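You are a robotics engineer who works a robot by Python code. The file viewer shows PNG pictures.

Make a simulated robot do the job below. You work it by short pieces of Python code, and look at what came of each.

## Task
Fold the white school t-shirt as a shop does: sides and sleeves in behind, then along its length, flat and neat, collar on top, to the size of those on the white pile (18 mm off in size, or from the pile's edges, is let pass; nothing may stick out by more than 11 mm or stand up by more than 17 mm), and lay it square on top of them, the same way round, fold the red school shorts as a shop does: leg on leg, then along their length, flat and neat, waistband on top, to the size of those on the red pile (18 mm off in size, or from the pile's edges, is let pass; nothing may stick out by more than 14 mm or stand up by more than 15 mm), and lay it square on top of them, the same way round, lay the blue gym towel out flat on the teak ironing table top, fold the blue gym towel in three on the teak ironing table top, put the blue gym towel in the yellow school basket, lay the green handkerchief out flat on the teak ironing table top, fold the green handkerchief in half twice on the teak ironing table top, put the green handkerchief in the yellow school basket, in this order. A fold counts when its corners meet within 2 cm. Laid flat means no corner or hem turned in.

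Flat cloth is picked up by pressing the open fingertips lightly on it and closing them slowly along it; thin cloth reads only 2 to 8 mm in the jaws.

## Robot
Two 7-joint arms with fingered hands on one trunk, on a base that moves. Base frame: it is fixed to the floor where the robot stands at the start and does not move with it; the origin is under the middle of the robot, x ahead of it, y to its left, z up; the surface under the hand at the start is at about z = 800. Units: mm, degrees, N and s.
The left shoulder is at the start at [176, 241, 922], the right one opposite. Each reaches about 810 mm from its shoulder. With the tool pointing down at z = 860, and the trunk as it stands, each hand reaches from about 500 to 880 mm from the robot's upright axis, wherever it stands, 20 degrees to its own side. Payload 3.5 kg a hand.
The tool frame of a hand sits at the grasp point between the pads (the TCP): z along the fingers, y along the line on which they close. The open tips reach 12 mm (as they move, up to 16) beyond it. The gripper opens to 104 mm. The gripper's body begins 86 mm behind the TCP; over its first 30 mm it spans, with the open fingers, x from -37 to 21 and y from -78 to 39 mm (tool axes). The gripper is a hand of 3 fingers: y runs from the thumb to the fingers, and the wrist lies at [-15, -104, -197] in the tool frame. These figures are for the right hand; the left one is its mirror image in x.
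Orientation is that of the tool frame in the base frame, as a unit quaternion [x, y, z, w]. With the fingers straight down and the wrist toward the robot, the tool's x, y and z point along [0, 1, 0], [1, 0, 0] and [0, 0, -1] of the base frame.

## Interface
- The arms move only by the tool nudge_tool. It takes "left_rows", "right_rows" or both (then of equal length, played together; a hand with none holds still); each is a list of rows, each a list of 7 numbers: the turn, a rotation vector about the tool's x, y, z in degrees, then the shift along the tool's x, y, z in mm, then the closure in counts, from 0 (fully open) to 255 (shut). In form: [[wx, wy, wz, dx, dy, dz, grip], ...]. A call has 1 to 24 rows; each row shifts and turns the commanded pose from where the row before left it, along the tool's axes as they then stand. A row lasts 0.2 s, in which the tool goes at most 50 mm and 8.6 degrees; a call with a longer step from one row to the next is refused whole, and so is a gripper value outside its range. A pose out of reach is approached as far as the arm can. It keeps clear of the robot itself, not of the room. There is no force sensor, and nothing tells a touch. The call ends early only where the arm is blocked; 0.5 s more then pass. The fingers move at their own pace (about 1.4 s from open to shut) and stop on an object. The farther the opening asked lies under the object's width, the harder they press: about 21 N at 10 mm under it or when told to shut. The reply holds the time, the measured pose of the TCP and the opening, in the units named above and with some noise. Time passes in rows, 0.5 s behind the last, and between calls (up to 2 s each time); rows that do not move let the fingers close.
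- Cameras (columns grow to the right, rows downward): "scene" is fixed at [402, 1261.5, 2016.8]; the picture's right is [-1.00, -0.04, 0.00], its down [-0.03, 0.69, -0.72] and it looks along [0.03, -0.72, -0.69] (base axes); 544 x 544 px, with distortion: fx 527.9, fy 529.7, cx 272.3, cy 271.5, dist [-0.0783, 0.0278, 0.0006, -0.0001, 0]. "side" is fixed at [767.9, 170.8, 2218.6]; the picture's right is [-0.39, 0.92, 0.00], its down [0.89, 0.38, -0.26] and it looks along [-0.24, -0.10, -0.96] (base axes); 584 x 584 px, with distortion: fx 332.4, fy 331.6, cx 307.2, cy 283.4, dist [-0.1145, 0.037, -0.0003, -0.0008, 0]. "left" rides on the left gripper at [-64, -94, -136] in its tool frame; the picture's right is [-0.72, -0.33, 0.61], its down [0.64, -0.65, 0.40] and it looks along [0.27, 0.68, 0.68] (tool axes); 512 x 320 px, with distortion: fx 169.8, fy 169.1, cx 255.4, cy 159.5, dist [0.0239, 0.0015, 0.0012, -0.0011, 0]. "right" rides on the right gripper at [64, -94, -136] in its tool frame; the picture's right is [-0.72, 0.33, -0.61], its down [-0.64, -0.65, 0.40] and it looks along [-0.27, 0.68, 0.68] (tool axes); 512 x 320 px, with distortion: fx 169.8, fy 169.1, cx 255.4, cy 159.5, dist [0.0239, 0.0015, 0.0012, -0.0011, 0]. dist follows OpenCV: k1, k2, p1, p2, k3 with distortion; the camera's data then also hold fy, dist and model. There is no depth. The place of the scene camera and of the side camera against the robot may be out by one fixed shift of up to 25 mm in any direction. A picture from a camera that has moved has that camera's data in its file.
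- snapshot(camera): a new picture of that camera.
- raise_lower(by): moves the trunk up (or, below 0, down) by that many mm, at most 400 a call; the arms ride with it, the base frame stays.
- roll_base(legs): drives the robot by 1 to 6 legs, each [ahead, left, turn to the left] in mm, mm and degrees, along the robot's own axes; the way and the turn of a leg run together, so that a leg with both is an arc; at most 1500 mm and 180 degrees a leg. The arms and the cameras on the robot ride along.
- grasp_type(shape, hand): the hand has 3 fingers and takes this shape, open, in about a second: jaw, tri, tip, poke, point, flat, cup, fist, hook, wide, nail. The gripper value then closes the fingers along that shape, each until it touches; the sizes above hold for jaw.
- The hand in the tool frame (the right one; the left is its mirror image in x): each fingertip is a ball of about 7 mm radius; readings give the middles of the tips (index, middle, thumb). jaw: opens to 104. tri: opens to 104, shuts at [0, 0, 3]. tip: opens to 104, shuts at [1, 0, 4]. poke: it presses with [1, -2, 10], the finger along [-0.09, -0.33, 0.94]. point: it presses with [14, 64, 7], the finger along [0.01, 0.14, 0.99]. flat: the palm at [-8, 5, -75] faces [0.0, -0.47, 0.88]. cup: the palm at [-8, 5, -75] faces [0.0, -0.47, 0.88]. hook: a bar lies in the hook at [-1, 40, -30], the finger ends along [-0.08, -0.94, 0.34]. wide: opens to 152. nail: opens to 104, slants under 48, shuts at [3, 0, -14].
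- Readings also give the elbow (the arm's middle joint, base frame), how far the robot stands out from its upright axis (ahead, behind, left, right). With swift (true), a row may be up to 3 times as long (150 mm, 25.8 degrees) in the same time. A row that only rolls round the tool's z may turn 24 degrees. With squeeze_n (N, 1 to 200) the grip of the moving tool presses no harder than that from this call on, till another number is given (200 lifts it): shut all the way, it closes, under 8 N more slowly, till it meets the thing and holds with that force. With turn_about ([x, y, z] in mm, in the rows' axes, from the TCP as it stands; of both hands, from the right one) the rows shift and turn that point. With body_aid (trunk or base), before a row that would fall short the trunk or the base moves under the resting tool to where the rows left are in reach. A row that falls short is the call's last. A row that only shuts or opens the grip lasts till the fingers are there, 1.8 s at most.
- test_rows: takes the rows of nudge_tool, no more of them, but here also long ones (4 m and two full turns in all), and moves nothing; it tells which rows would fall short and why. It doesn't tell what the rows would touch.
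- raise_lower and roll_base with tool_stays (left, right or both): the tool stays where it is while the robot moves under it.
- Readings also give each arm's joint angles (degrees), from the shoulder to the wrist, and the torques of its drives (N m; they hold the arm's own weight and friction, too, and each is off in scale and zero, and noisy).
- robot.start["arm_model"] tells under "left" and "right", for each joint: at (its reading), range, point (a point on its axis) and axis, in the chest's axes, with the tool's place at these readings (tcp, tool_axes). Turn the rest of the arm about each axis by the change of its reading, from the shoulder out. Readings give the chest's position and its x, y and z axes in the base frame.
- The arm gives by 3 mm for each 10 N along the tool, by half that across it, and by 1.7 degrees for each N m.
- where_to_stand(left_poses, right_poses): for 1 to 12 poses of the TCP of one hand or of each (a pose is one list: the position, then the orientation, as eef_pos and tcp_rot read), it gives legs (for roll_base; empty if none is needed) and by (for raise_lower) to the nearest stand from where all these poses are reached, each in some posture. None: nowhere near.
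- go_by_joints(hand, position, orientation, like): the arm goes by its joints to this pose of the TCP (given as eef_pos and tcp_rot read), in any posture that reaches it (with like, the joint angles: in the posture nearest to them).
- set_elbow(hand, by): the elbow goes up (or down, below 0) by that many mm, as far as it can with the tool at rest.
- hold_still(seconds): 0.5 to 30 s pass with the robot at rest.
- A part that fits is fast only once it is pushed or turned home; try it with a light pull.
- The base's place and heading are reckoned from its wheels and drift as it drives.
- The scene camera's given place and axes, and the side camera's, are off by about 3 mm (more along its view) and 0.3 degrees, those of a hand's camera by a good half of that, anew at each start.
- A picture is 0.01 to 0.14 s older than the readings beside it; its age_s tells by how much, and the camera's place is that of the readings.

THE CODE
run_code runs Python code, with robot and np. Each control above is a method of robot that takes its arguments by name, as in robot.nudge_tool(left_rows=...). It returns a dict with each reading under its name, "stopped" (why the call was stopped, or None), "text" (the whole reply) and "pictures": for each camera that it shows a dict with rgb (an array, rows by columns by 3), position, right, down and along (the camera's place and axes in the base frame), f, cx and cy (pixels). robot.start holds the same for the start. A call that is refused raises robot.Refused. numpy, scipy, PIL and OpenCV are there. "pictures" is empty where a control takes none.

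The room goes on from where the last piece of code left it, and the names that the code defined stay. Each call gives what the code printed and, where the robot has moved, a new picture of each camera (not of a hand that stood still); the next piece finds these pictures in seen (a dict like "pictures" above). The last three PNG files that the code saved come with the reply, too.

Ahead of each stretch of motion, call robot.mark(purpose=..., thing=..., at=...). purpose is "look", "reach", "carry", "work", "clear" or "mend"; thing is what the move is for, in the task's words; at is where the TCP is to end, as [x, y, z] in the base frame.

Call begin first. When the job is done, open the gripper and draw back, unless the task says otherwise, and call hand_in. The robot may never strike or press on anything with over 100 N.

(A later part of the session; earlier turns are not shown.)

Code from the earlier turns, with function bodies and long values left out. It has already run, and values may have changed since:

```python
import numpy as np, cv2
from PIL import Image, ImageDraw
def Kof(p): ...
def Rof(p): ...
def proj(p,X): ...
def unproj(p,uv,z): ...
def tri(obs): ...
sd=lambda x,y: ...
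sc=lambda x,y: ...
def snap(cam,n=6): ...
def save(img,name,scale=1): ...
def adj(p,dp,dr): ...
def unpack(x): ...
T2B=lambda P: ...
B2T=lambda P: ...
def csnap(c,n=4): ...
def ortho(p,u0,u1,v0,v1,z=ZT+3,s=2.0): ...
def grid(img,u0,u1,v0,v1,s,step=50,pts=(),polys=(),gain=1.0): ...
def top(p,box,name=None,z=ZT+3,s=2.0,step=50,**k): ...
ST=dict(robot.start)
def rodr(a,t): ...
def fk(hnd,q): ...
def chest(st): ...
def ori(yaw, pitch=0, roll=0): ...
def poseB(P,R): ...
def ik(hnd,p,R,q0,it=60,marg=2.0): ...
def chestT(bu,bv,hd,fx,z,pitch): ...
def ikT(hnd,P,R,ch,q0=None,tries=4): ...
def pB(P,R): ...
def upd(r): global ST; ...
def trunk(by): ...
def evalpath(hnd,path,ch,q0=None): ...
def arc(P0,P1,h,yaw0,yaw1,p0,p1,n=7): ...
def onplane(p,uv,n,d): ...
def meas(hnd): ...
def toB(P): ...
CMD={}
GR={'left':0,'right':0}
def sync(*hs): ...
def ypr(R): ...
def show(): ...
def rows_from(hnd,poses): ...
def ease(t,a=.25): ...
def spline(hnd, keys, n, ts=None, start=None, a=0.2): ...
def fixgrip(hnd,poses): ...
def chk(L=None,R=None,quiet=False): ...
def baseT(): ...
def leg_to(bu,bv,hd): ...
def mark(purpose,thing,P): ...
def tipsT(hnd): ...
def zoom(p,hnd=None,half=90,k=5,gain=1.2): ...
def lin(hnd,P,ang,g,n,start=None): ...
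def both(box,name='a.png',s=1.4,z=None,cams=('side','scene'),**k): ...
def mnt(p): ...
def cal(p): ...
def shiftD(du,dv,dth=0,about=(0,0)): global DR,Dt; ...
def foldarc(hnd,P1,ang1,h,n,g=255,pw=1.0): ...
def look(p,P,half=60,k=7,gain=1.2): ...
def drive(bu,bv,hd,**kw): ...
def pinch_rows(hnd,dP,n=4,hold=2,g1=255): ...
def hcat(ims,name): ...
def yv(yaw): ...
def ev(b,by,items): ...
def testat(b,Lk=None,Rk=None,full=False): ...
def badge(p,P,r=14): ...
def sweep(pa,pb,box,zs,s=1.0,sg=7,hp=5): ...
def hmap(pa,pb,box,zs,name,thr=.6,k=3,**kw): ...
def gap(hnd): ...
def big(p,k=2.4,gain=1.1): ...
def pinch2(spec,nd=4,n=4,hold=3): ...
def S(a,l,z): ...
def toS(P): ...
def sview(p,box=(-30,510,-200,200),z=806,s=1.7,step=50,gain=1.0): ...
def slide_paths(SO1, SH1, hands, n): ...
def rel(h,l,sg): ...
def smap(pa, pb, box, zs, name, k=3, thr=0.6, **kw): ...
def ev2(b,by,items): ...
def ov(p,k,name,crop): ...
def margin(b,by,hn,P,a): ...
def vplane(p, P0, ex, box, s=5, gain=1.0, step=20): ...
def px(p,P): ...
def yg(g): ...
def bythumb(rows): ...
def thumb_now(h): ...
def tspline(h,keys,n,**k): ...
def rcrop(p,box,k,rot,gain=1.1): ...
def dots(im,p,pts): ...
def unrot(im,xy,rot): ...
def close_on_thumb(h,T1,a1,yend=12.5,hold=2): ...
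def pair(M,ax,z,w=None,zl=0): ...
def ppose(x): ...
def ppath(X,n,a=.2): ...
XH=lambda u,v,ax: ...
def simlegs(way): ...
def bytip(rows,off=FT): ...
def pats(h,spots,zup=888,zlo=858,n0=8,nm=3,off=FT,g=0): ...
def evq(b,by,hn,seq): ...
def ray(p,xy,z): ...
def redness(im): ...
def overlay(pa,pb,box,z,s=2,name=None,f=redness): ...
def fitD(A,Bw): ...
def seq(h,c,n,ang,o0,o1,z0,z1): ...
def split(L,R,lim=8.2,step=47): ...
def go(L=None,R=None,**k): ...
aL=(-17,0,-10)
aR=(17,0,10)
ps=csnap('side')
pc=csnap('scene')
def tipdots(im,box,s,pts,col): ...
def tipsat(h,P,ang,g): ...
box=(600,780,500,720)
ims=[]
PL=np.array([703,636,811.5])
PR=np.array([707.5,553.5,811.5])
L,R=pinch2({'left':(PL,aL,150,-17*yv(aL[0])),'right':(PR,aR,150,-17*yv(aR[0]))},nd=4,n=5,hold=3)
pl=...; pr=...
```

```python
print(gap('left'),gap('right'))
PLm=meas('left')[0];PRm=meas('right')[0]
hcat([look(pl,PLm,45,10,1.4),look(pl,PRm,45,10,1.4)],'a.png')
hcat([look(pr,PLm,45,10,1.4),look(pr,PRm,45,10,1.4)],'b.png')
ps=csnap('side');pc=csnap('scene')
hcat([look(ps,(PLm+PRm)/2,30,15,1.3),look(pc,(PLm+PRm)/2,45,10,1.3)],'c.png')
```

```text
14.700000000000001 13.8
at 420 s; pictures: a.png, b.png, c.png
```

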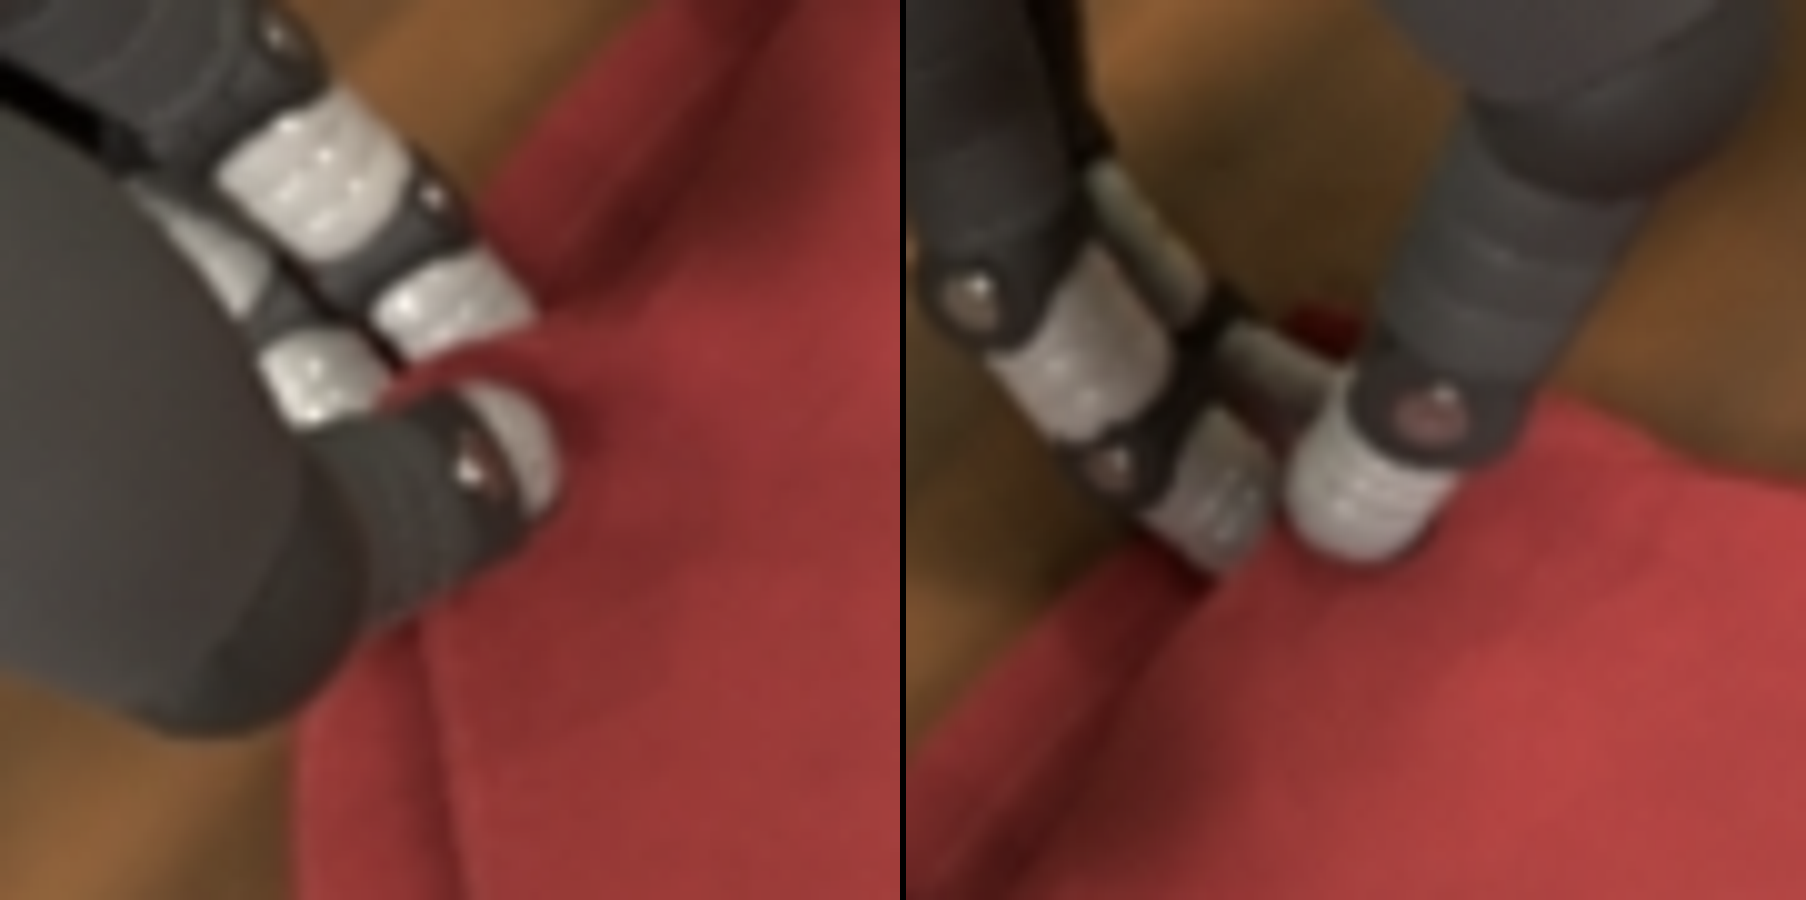

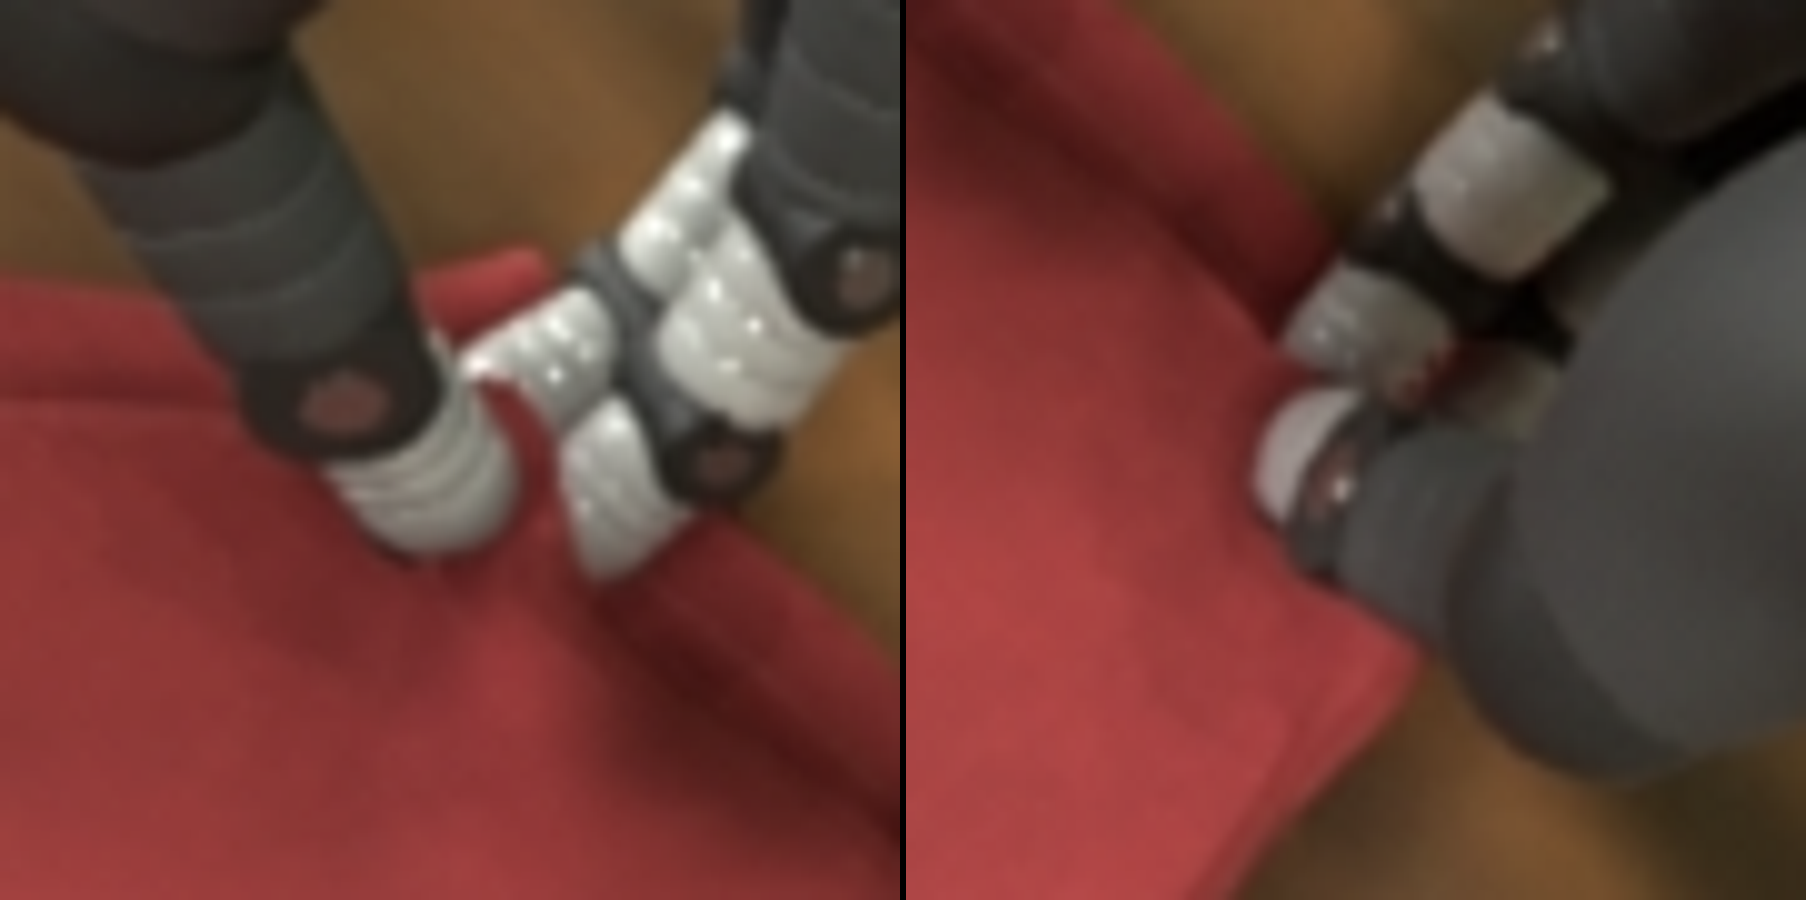

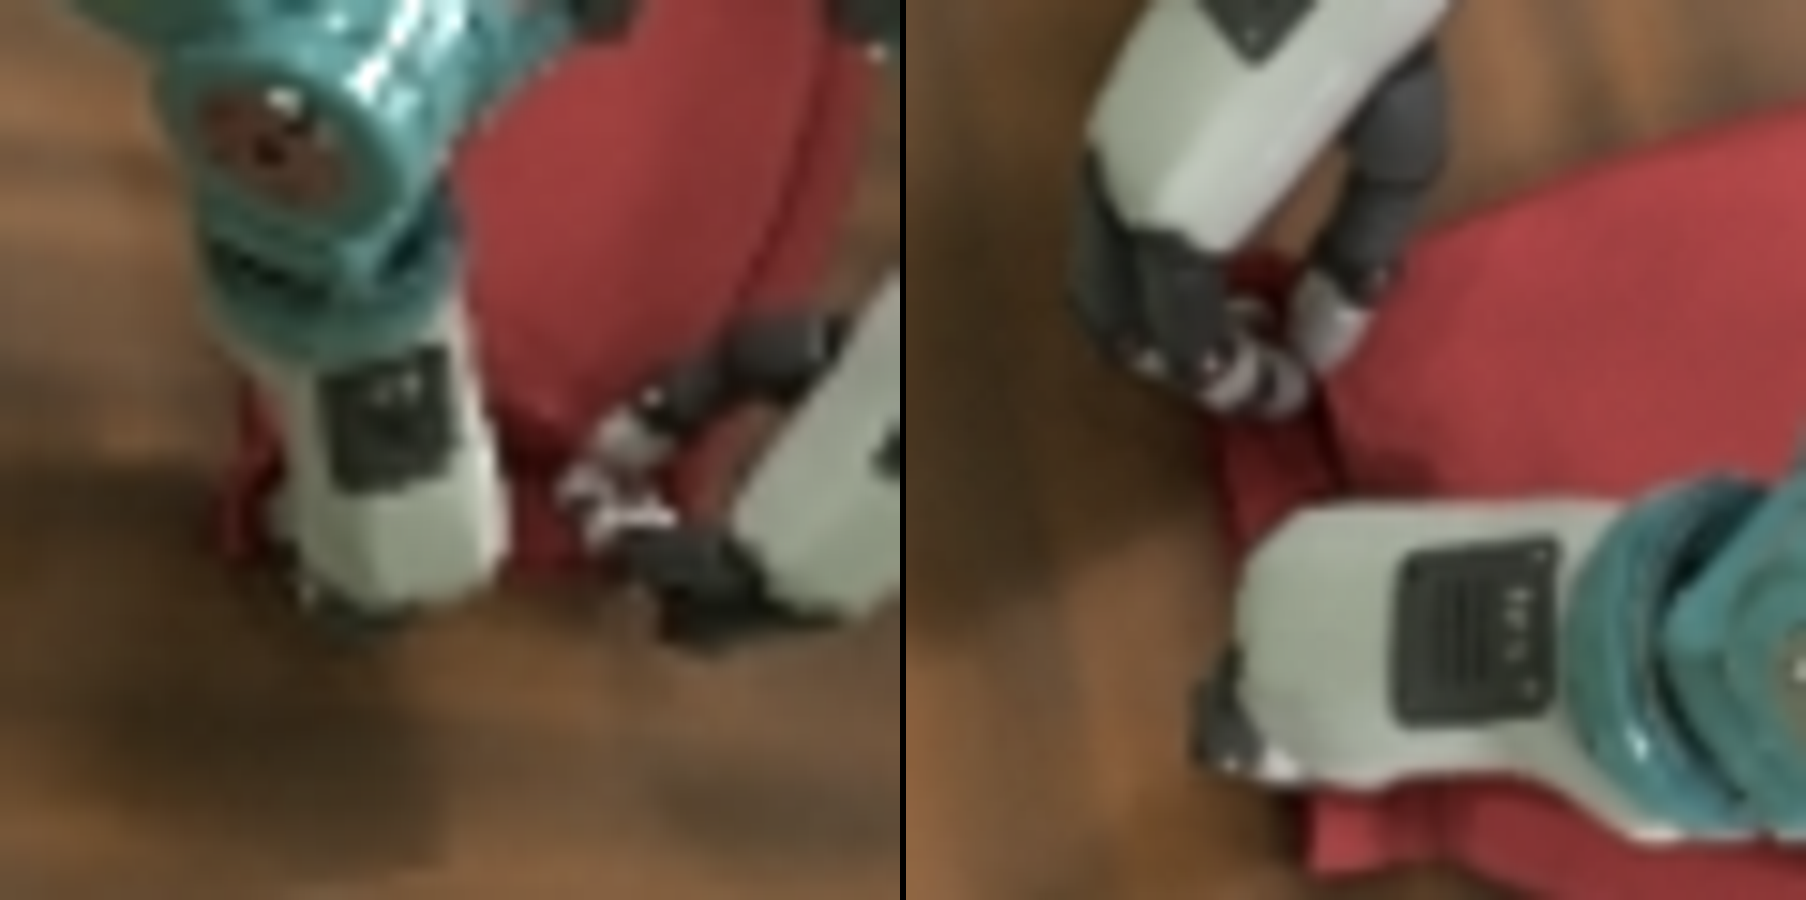

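```python
hcat([top(pl,(600,780,500,720),z=812,s=4,step=20,gain=1.2),top(pr,(600,780,500,720),z=812,s=4,step=20,gain=1.2)],'a.png')
PL1=CMD['left'][0]+[-6,0,62];PR1=CMD['right'][0]+[-8,0,62]
mark('carry','red school shorts',PR1)
L=spline('left',[(PL1,(-17,10,-10),255)],6);R=spline('right',[(PR1,(17,10,10),255)],6)
if chk(L,R,True):
    go(L,R); show(); print(gap('left'),gap('right'))
    pl=csnap('left');pr=csnap('right'); hcat([big(pl,1.9),big(pr,1.9)],'b.png')
    ps=csnap('side');pc=csnap('scene')
    hcat([look(ps,(PL1+PR1)/2,45,10,1.3),look(pc,(PL1+PR1)/2,64,7,1.3)],'c.png')
```

```text
left P [681.8 640.8 875.5] ypr [-16.9  10.1  -9.9] w 7.8 meas-cmd [ 1.  -0.1  2. ] tips [[-6.0, 11.9, 3.5], [11.8, 9.3, 2.4], [-2.1, -2.8, 0.0]] tipz [868.2 865.7 868.4]
     q [81.1, 25.4, -76.0, 88.9, 41.1, -56.1, 56.5] tau [12.49, 0.36, 6.66, 1.15, -0.52, 0.47, 0.02]
right P [682.6 548.6 873.5] ypr [16.8  9.9  9.9] w 4.3 meas-cmd [-0.7  0.1 -0. ] tips [[8.1, 12.1, 3.8], [-11.1, 3.9, 1.0], [3.6, -1.0, -0.1]] tipz [866.3 864.3 867. ]
     q [82.7, 30.3, -78.4, 90.9, 44.2, -53.1, 55.6] tau [20.34, -0.2, 4.39, 1.8, -0.29, 0.45, 0.05]
14.7 13.1
at 422 s; pictures: scene, right, left, side, a.png, b.png, c.png
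```

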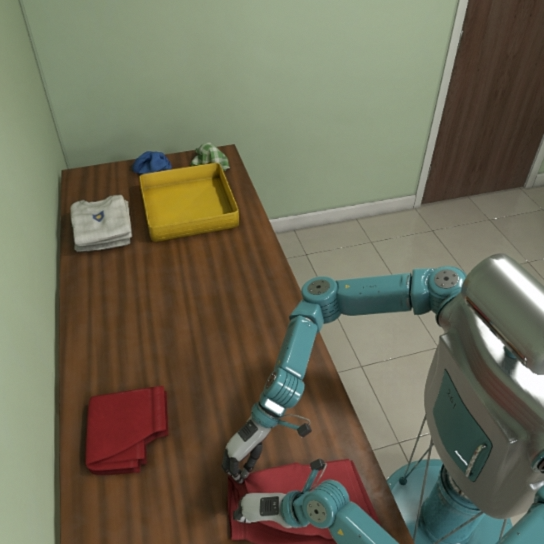

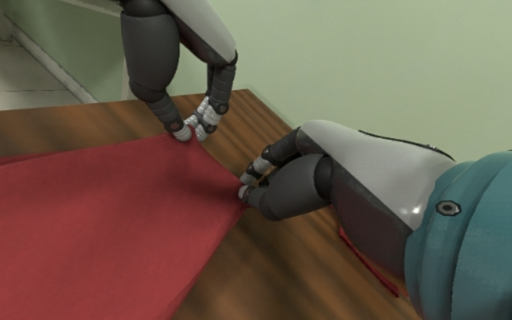

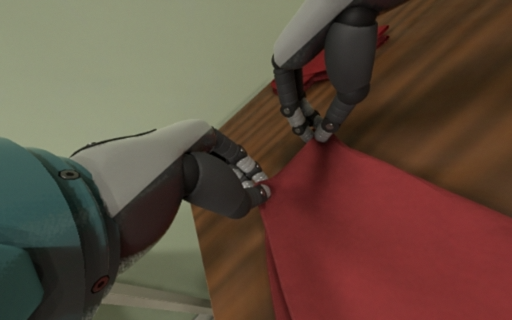

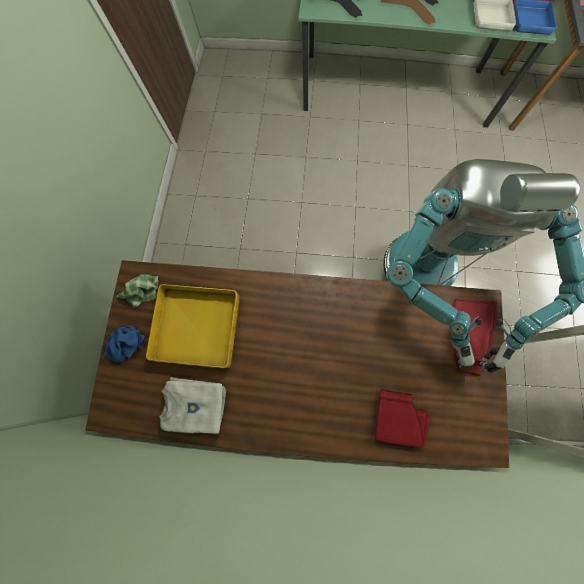

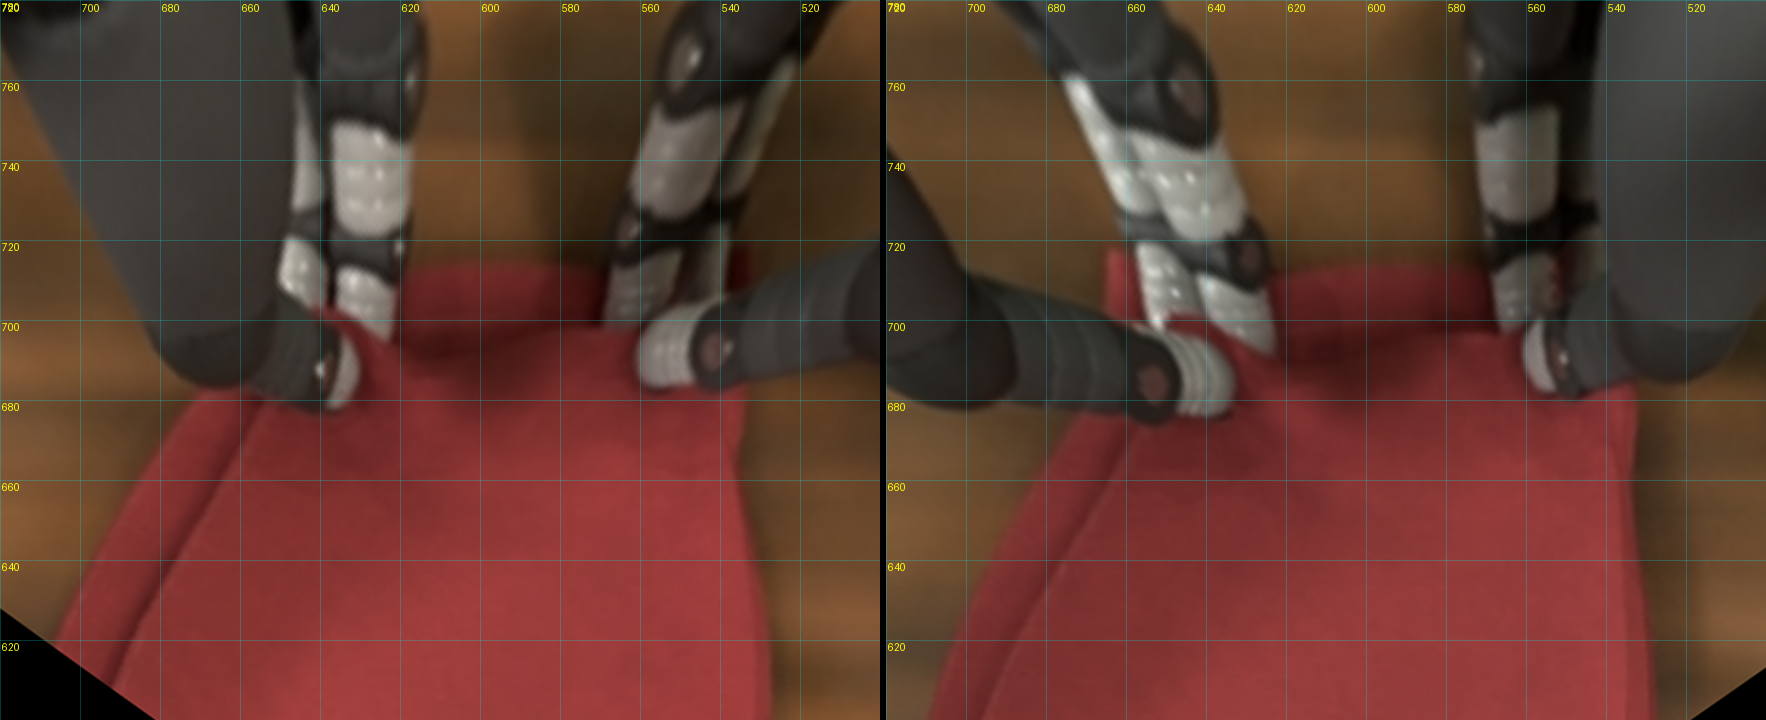

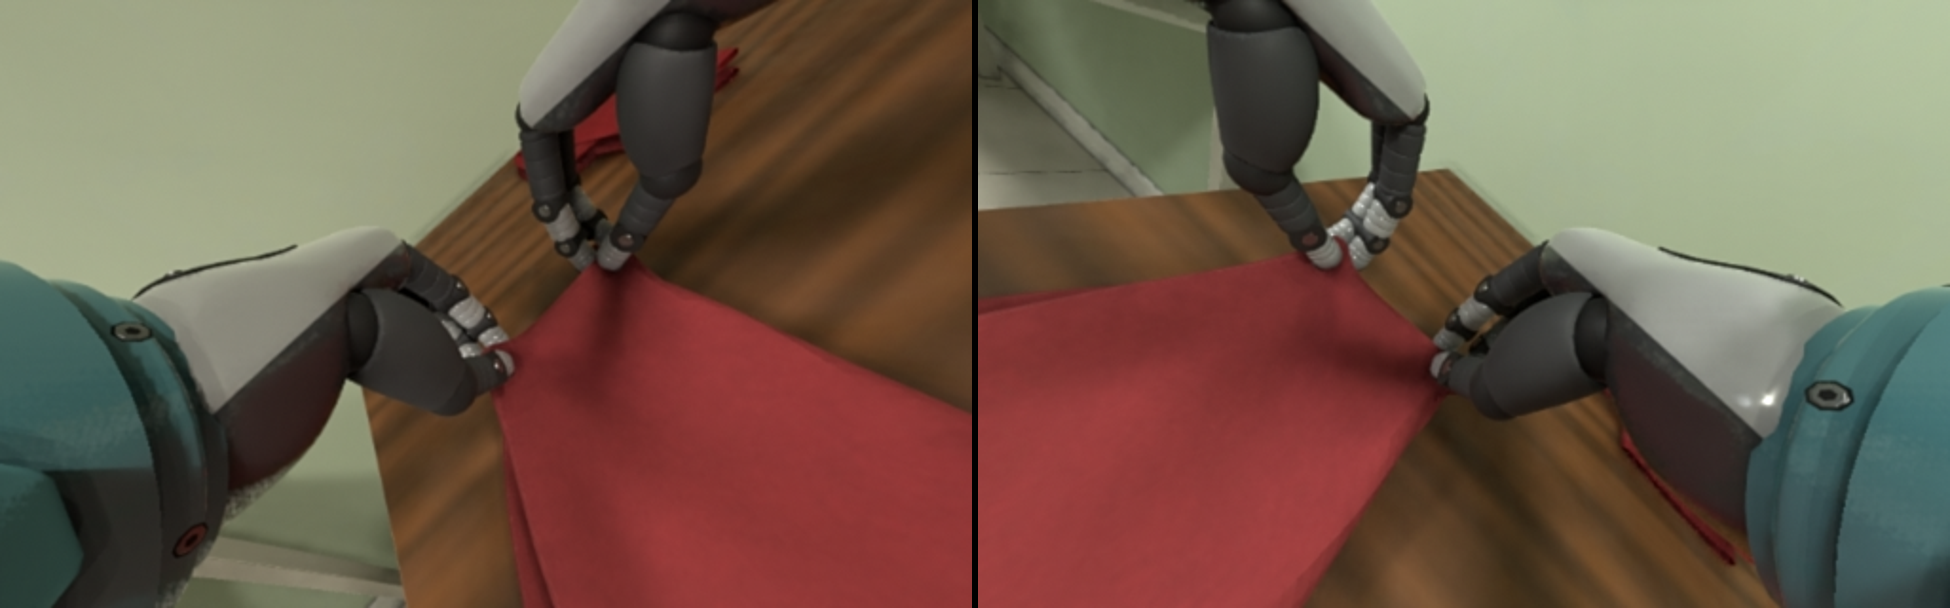

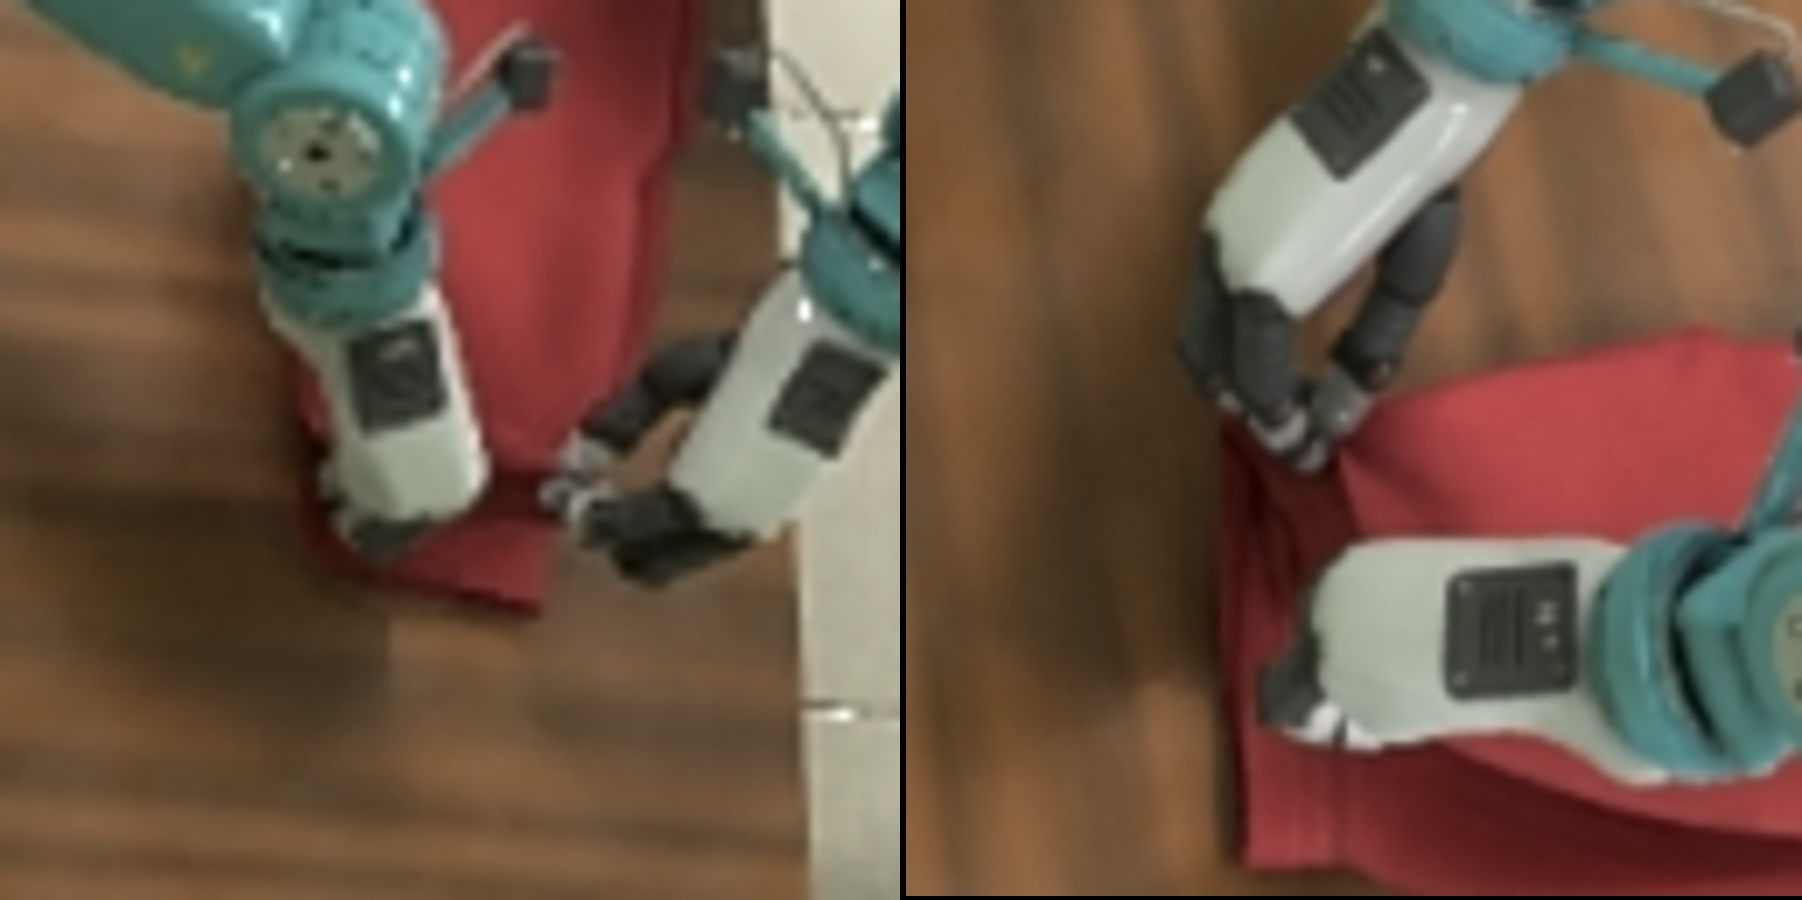

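```python
hcat([top(ps,(380,800,480,800),z=805,s=2.6,step=20,gain=1.2),top(pc,(380,800,480,800),z=805,s=2.6,step=20,gain=1.2)],'a.png')
```

```text
at 422 s; pictures: a.png
```

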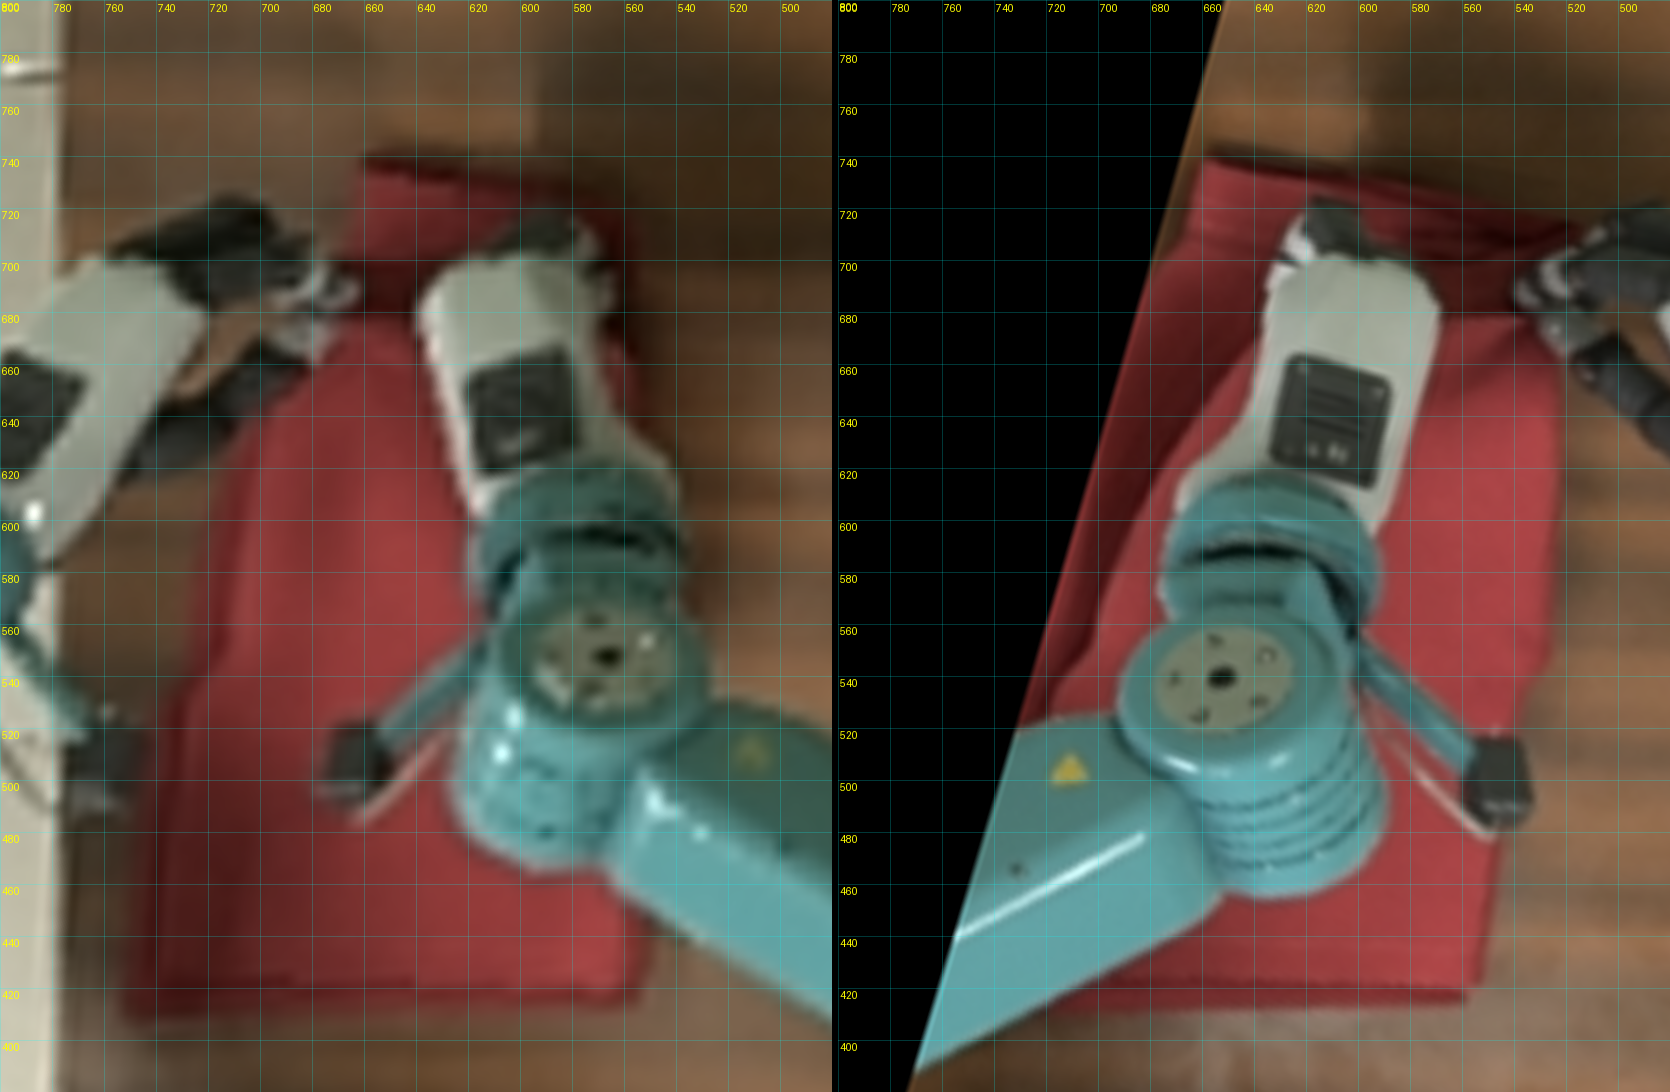

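```python
for b,by in[((41,611,0),200),((41,611,0),110),((140,600,0),110),((140,600,0),160),((100,600,0),110)]:
    for pit in(-25,-35,-45):
        ev2(b,by,[('left',(730,615,830),(-10,pit,-12)),('left',(690,630,830),(-10,pit,-12)),('right',(730,550,835),(10,pit,12))])
print(testat((41,611,0.1),[((700,640,900),(-12,-10,-12)),((730,620,830),(-10,-35,-12))],[((683,548,880),(17,10,10)),((683,548,880),(17,10,10))],full=True))
```

```text
(41, 611, 0) 200  | l e35 q[91, -16, -31, 4, 37, -66, 7] | l e2 q[88, -13, -30, 11, 37, -73, 8] | r e25 q[90, 0, -74, 24, 79, -69, 13]
(41, 611, 0) 200  | l e60 q[90, -3, -75, 28, 79, -71, 20] | l e31 q[83, -9, -34, 24, 39, -84, 13] | r e52 q[91, -9, -38, 8, 46, -76, 4]
(41, 611, 0) 200  | l e86 q[94, -2, -91, 28, 98, -72, 20] | l e56 q[90, -3, -75, 27, 82, -81, 19] | r e78 q[95, -7, -99, 9, 110, -77, 5]
(41, 611, 0) 110  | l e2 q[104, -15, -31, 11, 39, -82, 11] | l e0 q[106, 9, -84, 54, 88, -77, 36] | r e0 q[108, 5, -83, 35, 91, -78, 21]
(41, 611, 0) 110  | l e30 q[108, -4, -86, 26, 96, -81, 21] | l e0 q[108, -7, -83, 21, 95, -87, 18] | r e25 q[101, -6, -37, 21, 47, -93, 10]
(41, 611, 0) 110  | l e56 q[104, -4, -70, 27, 81, -90, 21] | l e27 q[109, -4, -92, 25, 106, -89, 19] | r e47 q[105, -1, -70, 24, 82, -94, 15]
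(140, 600, 0) 110  | l e0 q[106, 17, -84, 78, 85, -78, 52] | l e0 q[105, 24, -84, 92, 83, -79, 59] | r e0 q[106, 23, -83, 81, 86, -78, 49]
(140, 600, 0) 110  | l e0 q[106, 11, -84, 62, 93, -85, 41] | l e0 q[105, 19, -84, 79, 93, -84, 50] | r e0 q[106, 17, -84, 67, 94, -85, 40]
(140, 600, 0) 110  | l e0 q[106, 1, -84, 41, 99, -93, 30] | l e0 q[105, 12, -84, 65, 99, -92, 42] | r e0 q[106, 8, -84, 48, 99, -94, 30]
(140, 600, 0) 160  | l e0 q[98, 14, -87, 69, 84, -72, 46] | l e0 q[97, 22, -87, 85, 81, -73, 54] | r e0 q[98, 20, -87, 74, 85, -73, 44]
(140, 600, 0) 160  | l e0 q[98, 6, -86, 51, 92, -80, 34] | l e0 q[98, 16, -87, 71, 91, -79, 44] | r e0 q[99, 13, -86, 57, 93, -81, 34]
(140, 600, 0) 160  | l e3 q[95, -15, -34, 11, 44, -95, 11] | l e0 q[98, 8, -87, 53, 98, -88, 34] | r e0 q[99, -1, -86, 29, 98, -91, 18]
(100, 600, 0) 110  | l e0 q[106, 12, -84, 63, 87, -77, 42] | l e0 q[106, 20, -84, 80, 85, -78, 51] | r e0 q[106, 17, -84, 67, 88, -78, 40]
(100, 600, 0) 110  | l e0 q[107, 2, -84, 41, 94, -86, 29] | l e0 q[106, 13, -84, 64, 94, -85, 41] | r e0 q[107, 8, -84, 47, 95, -86, 29]
(100, 600, 0) 110  | l e13 q[105, -15, -34, 8, 46, -97, 10] | l e0 q[106, 4, -84, 44, 99, -93, 30] | r e7 q[109, -9, -95, 11, 108, -95, 10]
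left hand would fall short: row 2 (row 2: the arm is stretched; short by 48.0 mm and 15.0 degrees; no clear posture reaches the last pose from here; it does with the base 100.0 mm ahead and 0.0 to the left and the trunk moved by -150.0; with body_aid the robot looks for a place from which the rows are in reach)
left fingertips at the last pose, as now bent (base frame): [[532.0, 790.0, 823.0], [529.0, 807.0, 822.0], [521.0, 795.0, 834.0]]
right fingertips at the last pose, as now bent (base frame): [[504.0, 728.0, 880.0], [507.0, 708.0, 878.0], [495.0, 717.0, 881.0]]
at 422 s; pictures: scene, side
```

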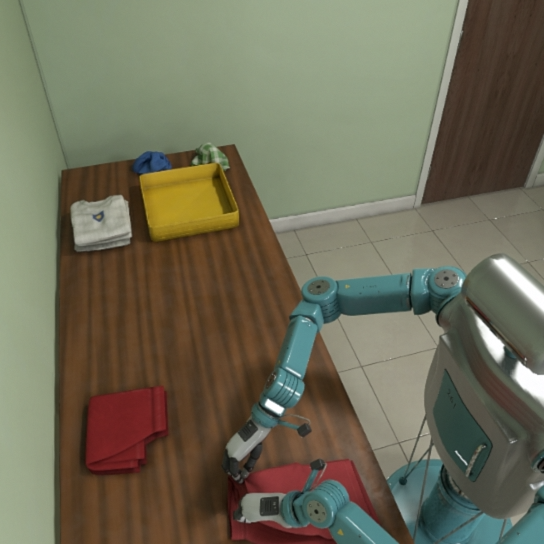

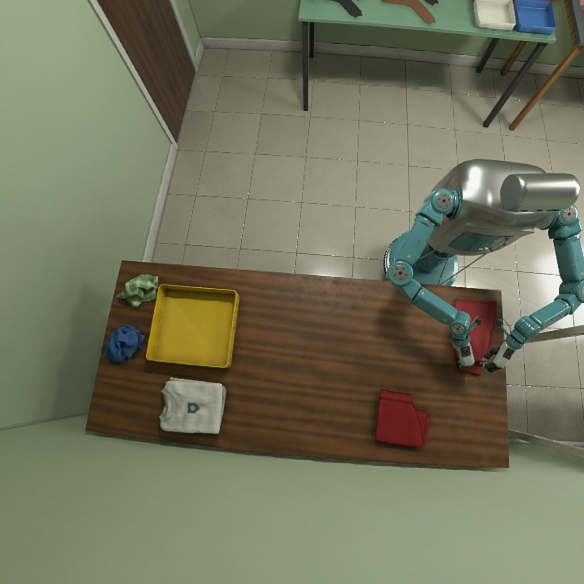

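```python
for pit in(-35,-45):
    ev2((120,550,0),110,[('left',(735,612,843),(-10,pit,-12)),('left',(680,630,840),(-10,pit,-12)),('right',(725,550,860),(10,pit,12)),('right',(683,548,890),(17,10,10))])
print({k:v for k,v in ST.items() if 'out' in k or 'chest' in k or 'base' in k})
mark('mend','red school shorts',CMD['right'][0])
c0=dict(CMD)
r=upd(robot.raise_lower(by=-90,tool_stays='both')); 
r=drive(120,550,0,tool_stays='both'); show()
print({h:np.round(CMD[h][0]-c0[h][0],1) for h in CMD})
```

```text
(120, 550, 0) 110  | l e0 q[107, 14, -83, 57, 95, -87, 33] | l e0 q[106, 26, -83, 81, 94, -86, 45] | r e0 q[109, 5, -83, 52, 95, -88, 38] | r e0 q[102, 28, -78, 117, 47, -77, 77]
(120, 550, 0) 110  | l e0 q[108, 1, -84, 30, 99, -97, 19] | l e0 q[106, 19, -84, 66, 100, -93, 37] | r e1 q[111, -14, -84, 11, 99, -98, 16] | r e0 q[102, 28, -78, 117, 47, -77, 77]
{'stands out': [688.0, 240.0, 414.0, 438.0], 'chest position': [-65.0, 620.8, 1129.3], 'chest axes': [[0.9436, 0.2661, -0.1972], [-0.2714, 0.9625, 0.0001], [0.1898, 0.0534, 0.9804]], "left joints allow a turn about the tool's z of": [90.0, -100.0], "right joints allow a turn about the tool's z of": [110.0, -90.0]}
base [ 1.243e+02  5.526e+02 -4.000e-01] t 426.7
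left P [682.8 640.9 875.1] ypr [-17.  10. -10.] w 6.4 meas-cmd [0. 0. 0.] tips [[-7.0, 12.3, 4.4], [11.0, 9.4, 2.7], [-2.7, -2.2, 0.2]] tipz [867.2 865.2 868. ]
     q [89.8, 44.3, -67.0, 124.7, 48.6, -74.4, 64.6] tau [10.23, 2.09, 6.47, 0.75, -0.6, 0.36, 0.09]
right P [685.1 549.1 874.4] ypr [16.8  9.9  9.9] w 4.3 meas-cmd [0. 0. 0.] tips [[9.2, 11.2, 4.7], [-11.1, 3.9, 1.0], [3.6, -1.0, -0.1]] tipz [866.3 865.2 867.9]
     q [95.3, 27.0, -74.4, 116.9, 43.3, -79.4, 73.9] tau [17.93, -0.78, 4.23, 1.17, -0.49, 0.49, 0.1]
{'left': array([ 2.1, -0.1,  1.6]), 'right': array([1.8, 0.5, 0.9])}
at 427 s; pictures: scene, side
```

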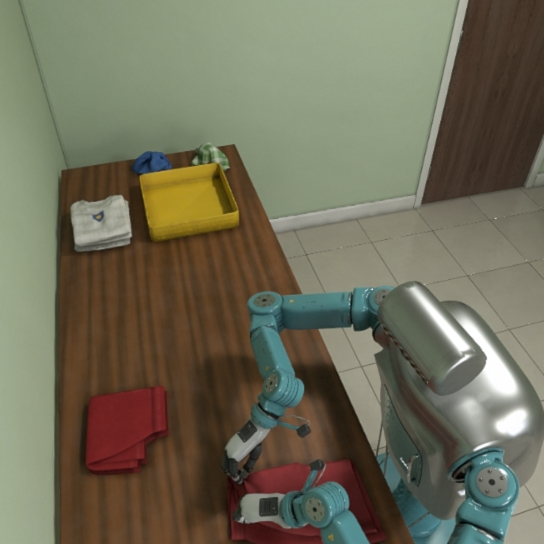

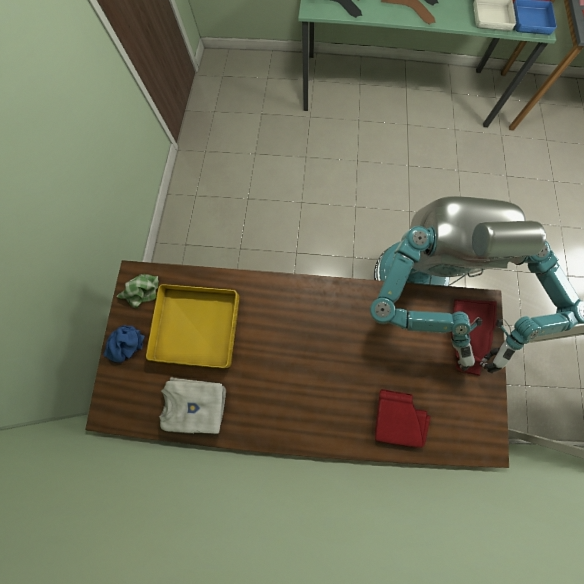

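```python
def byfing(rows): return [(P-R@np.array([0,yg(g),3.5]),R,g) for P,R,g in rows]
def fing_now(h): P,R=CMD[h]; return P+R@np.array([0,yg(GR[h]),3.5])
def fspline(h,keys,n,**k): return byfing(spline(h,keys,n,start=(fing_now(h),ypr(CMD[h][1]),GR[h]),**k))
P0,R0=CMD['left']
L=[(P0,R0,215),(P0+[0,0,1],R0,180)]
st=(P0+[0,0,1]+R0@np.array([0,yg(180),3.5]),ypr(R0),180)
L+=byfing(spline('left',[((735,634,878),(-14,-12,-11),120),((766,622,850),(-11,-32,-12),75),((768,614,822),(-10,-42,-12),70)],11,start=st))
R=[(CMD['right'][0],CMD['right'][1],255)]*3+spline('right',[((686,552,889),(17,10,10),255)],6); R+=[R[-1]]*(len(L)-len(R))
mark('mend','red school shorts',L[-1][0])
if chk(L,R):
    go(L,R); show()
    pl=csnap('left');pr=csnap('right'); hcat([big(pl,1.9),big(pr,1.9)],'b.png')
    ps=csnap('side');pc=csnap('scene')
    hcat([top(ps,(560,820,480,780),z=805,s=3,step=20,gain=1.3),top(pc,(560,820,480,780),z=805,s=3,step=20,gain=1.3)],'a.png')
```

```text
left 13 max turn 5.8 max step 11.6
right 13 max turn 0.0 max step 3.1
every row is in reach
left fingertips at the last pose, as now bent (base frame): [[538.0, 798.0, 845.0], [534.0, 816.0, 844.0], [529.0, 803.0, 856.0]]
right fingertips at the last pose, as now bent (base frame): [[505.0, 734.0, 889.0], [508.0, 712.0, 887.0], [496.0, 722.0, 889.0]]
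left P [739.1 626.9 854.4] ypr [-10.2 -42.2 -12. ] w 74.5 meas-cmd [0.9 0.7 0.1] tips [[-5.6, 44.9, 4.0], [11.0, 44.7, 3.9], [0.9, -44.9, 3.1]] tipz [816.2 812.9 874.5]
     q [103.7, 6.5, -69.3, 39.9, 85.3, -100.3, 23.1] tau [14.73, 0.81, 4.08, 1.7, 0.14, 0.12, 0.01]
right P [684.4 550.6 890.1] ypr [17.  10.1  9.9] w 4.3 meas-cmd [-1.6 -1.4  1.1] tips [[9.0, 10.9, 4.5], [-11.1, 3.9, 1.0], [3.6, -1.0, -0.1]] tipz [882.2 880.9 883.6]
     q [96.8, 26.2, -73.1, 116.3, 45.2, -80.8, 73.3] tau [17.19, -0.15, 4.26, 0.97, -0.58, 0.56, 0.15]
at 430 s; pictures: scene, right, left, side, b.png, a.png
```

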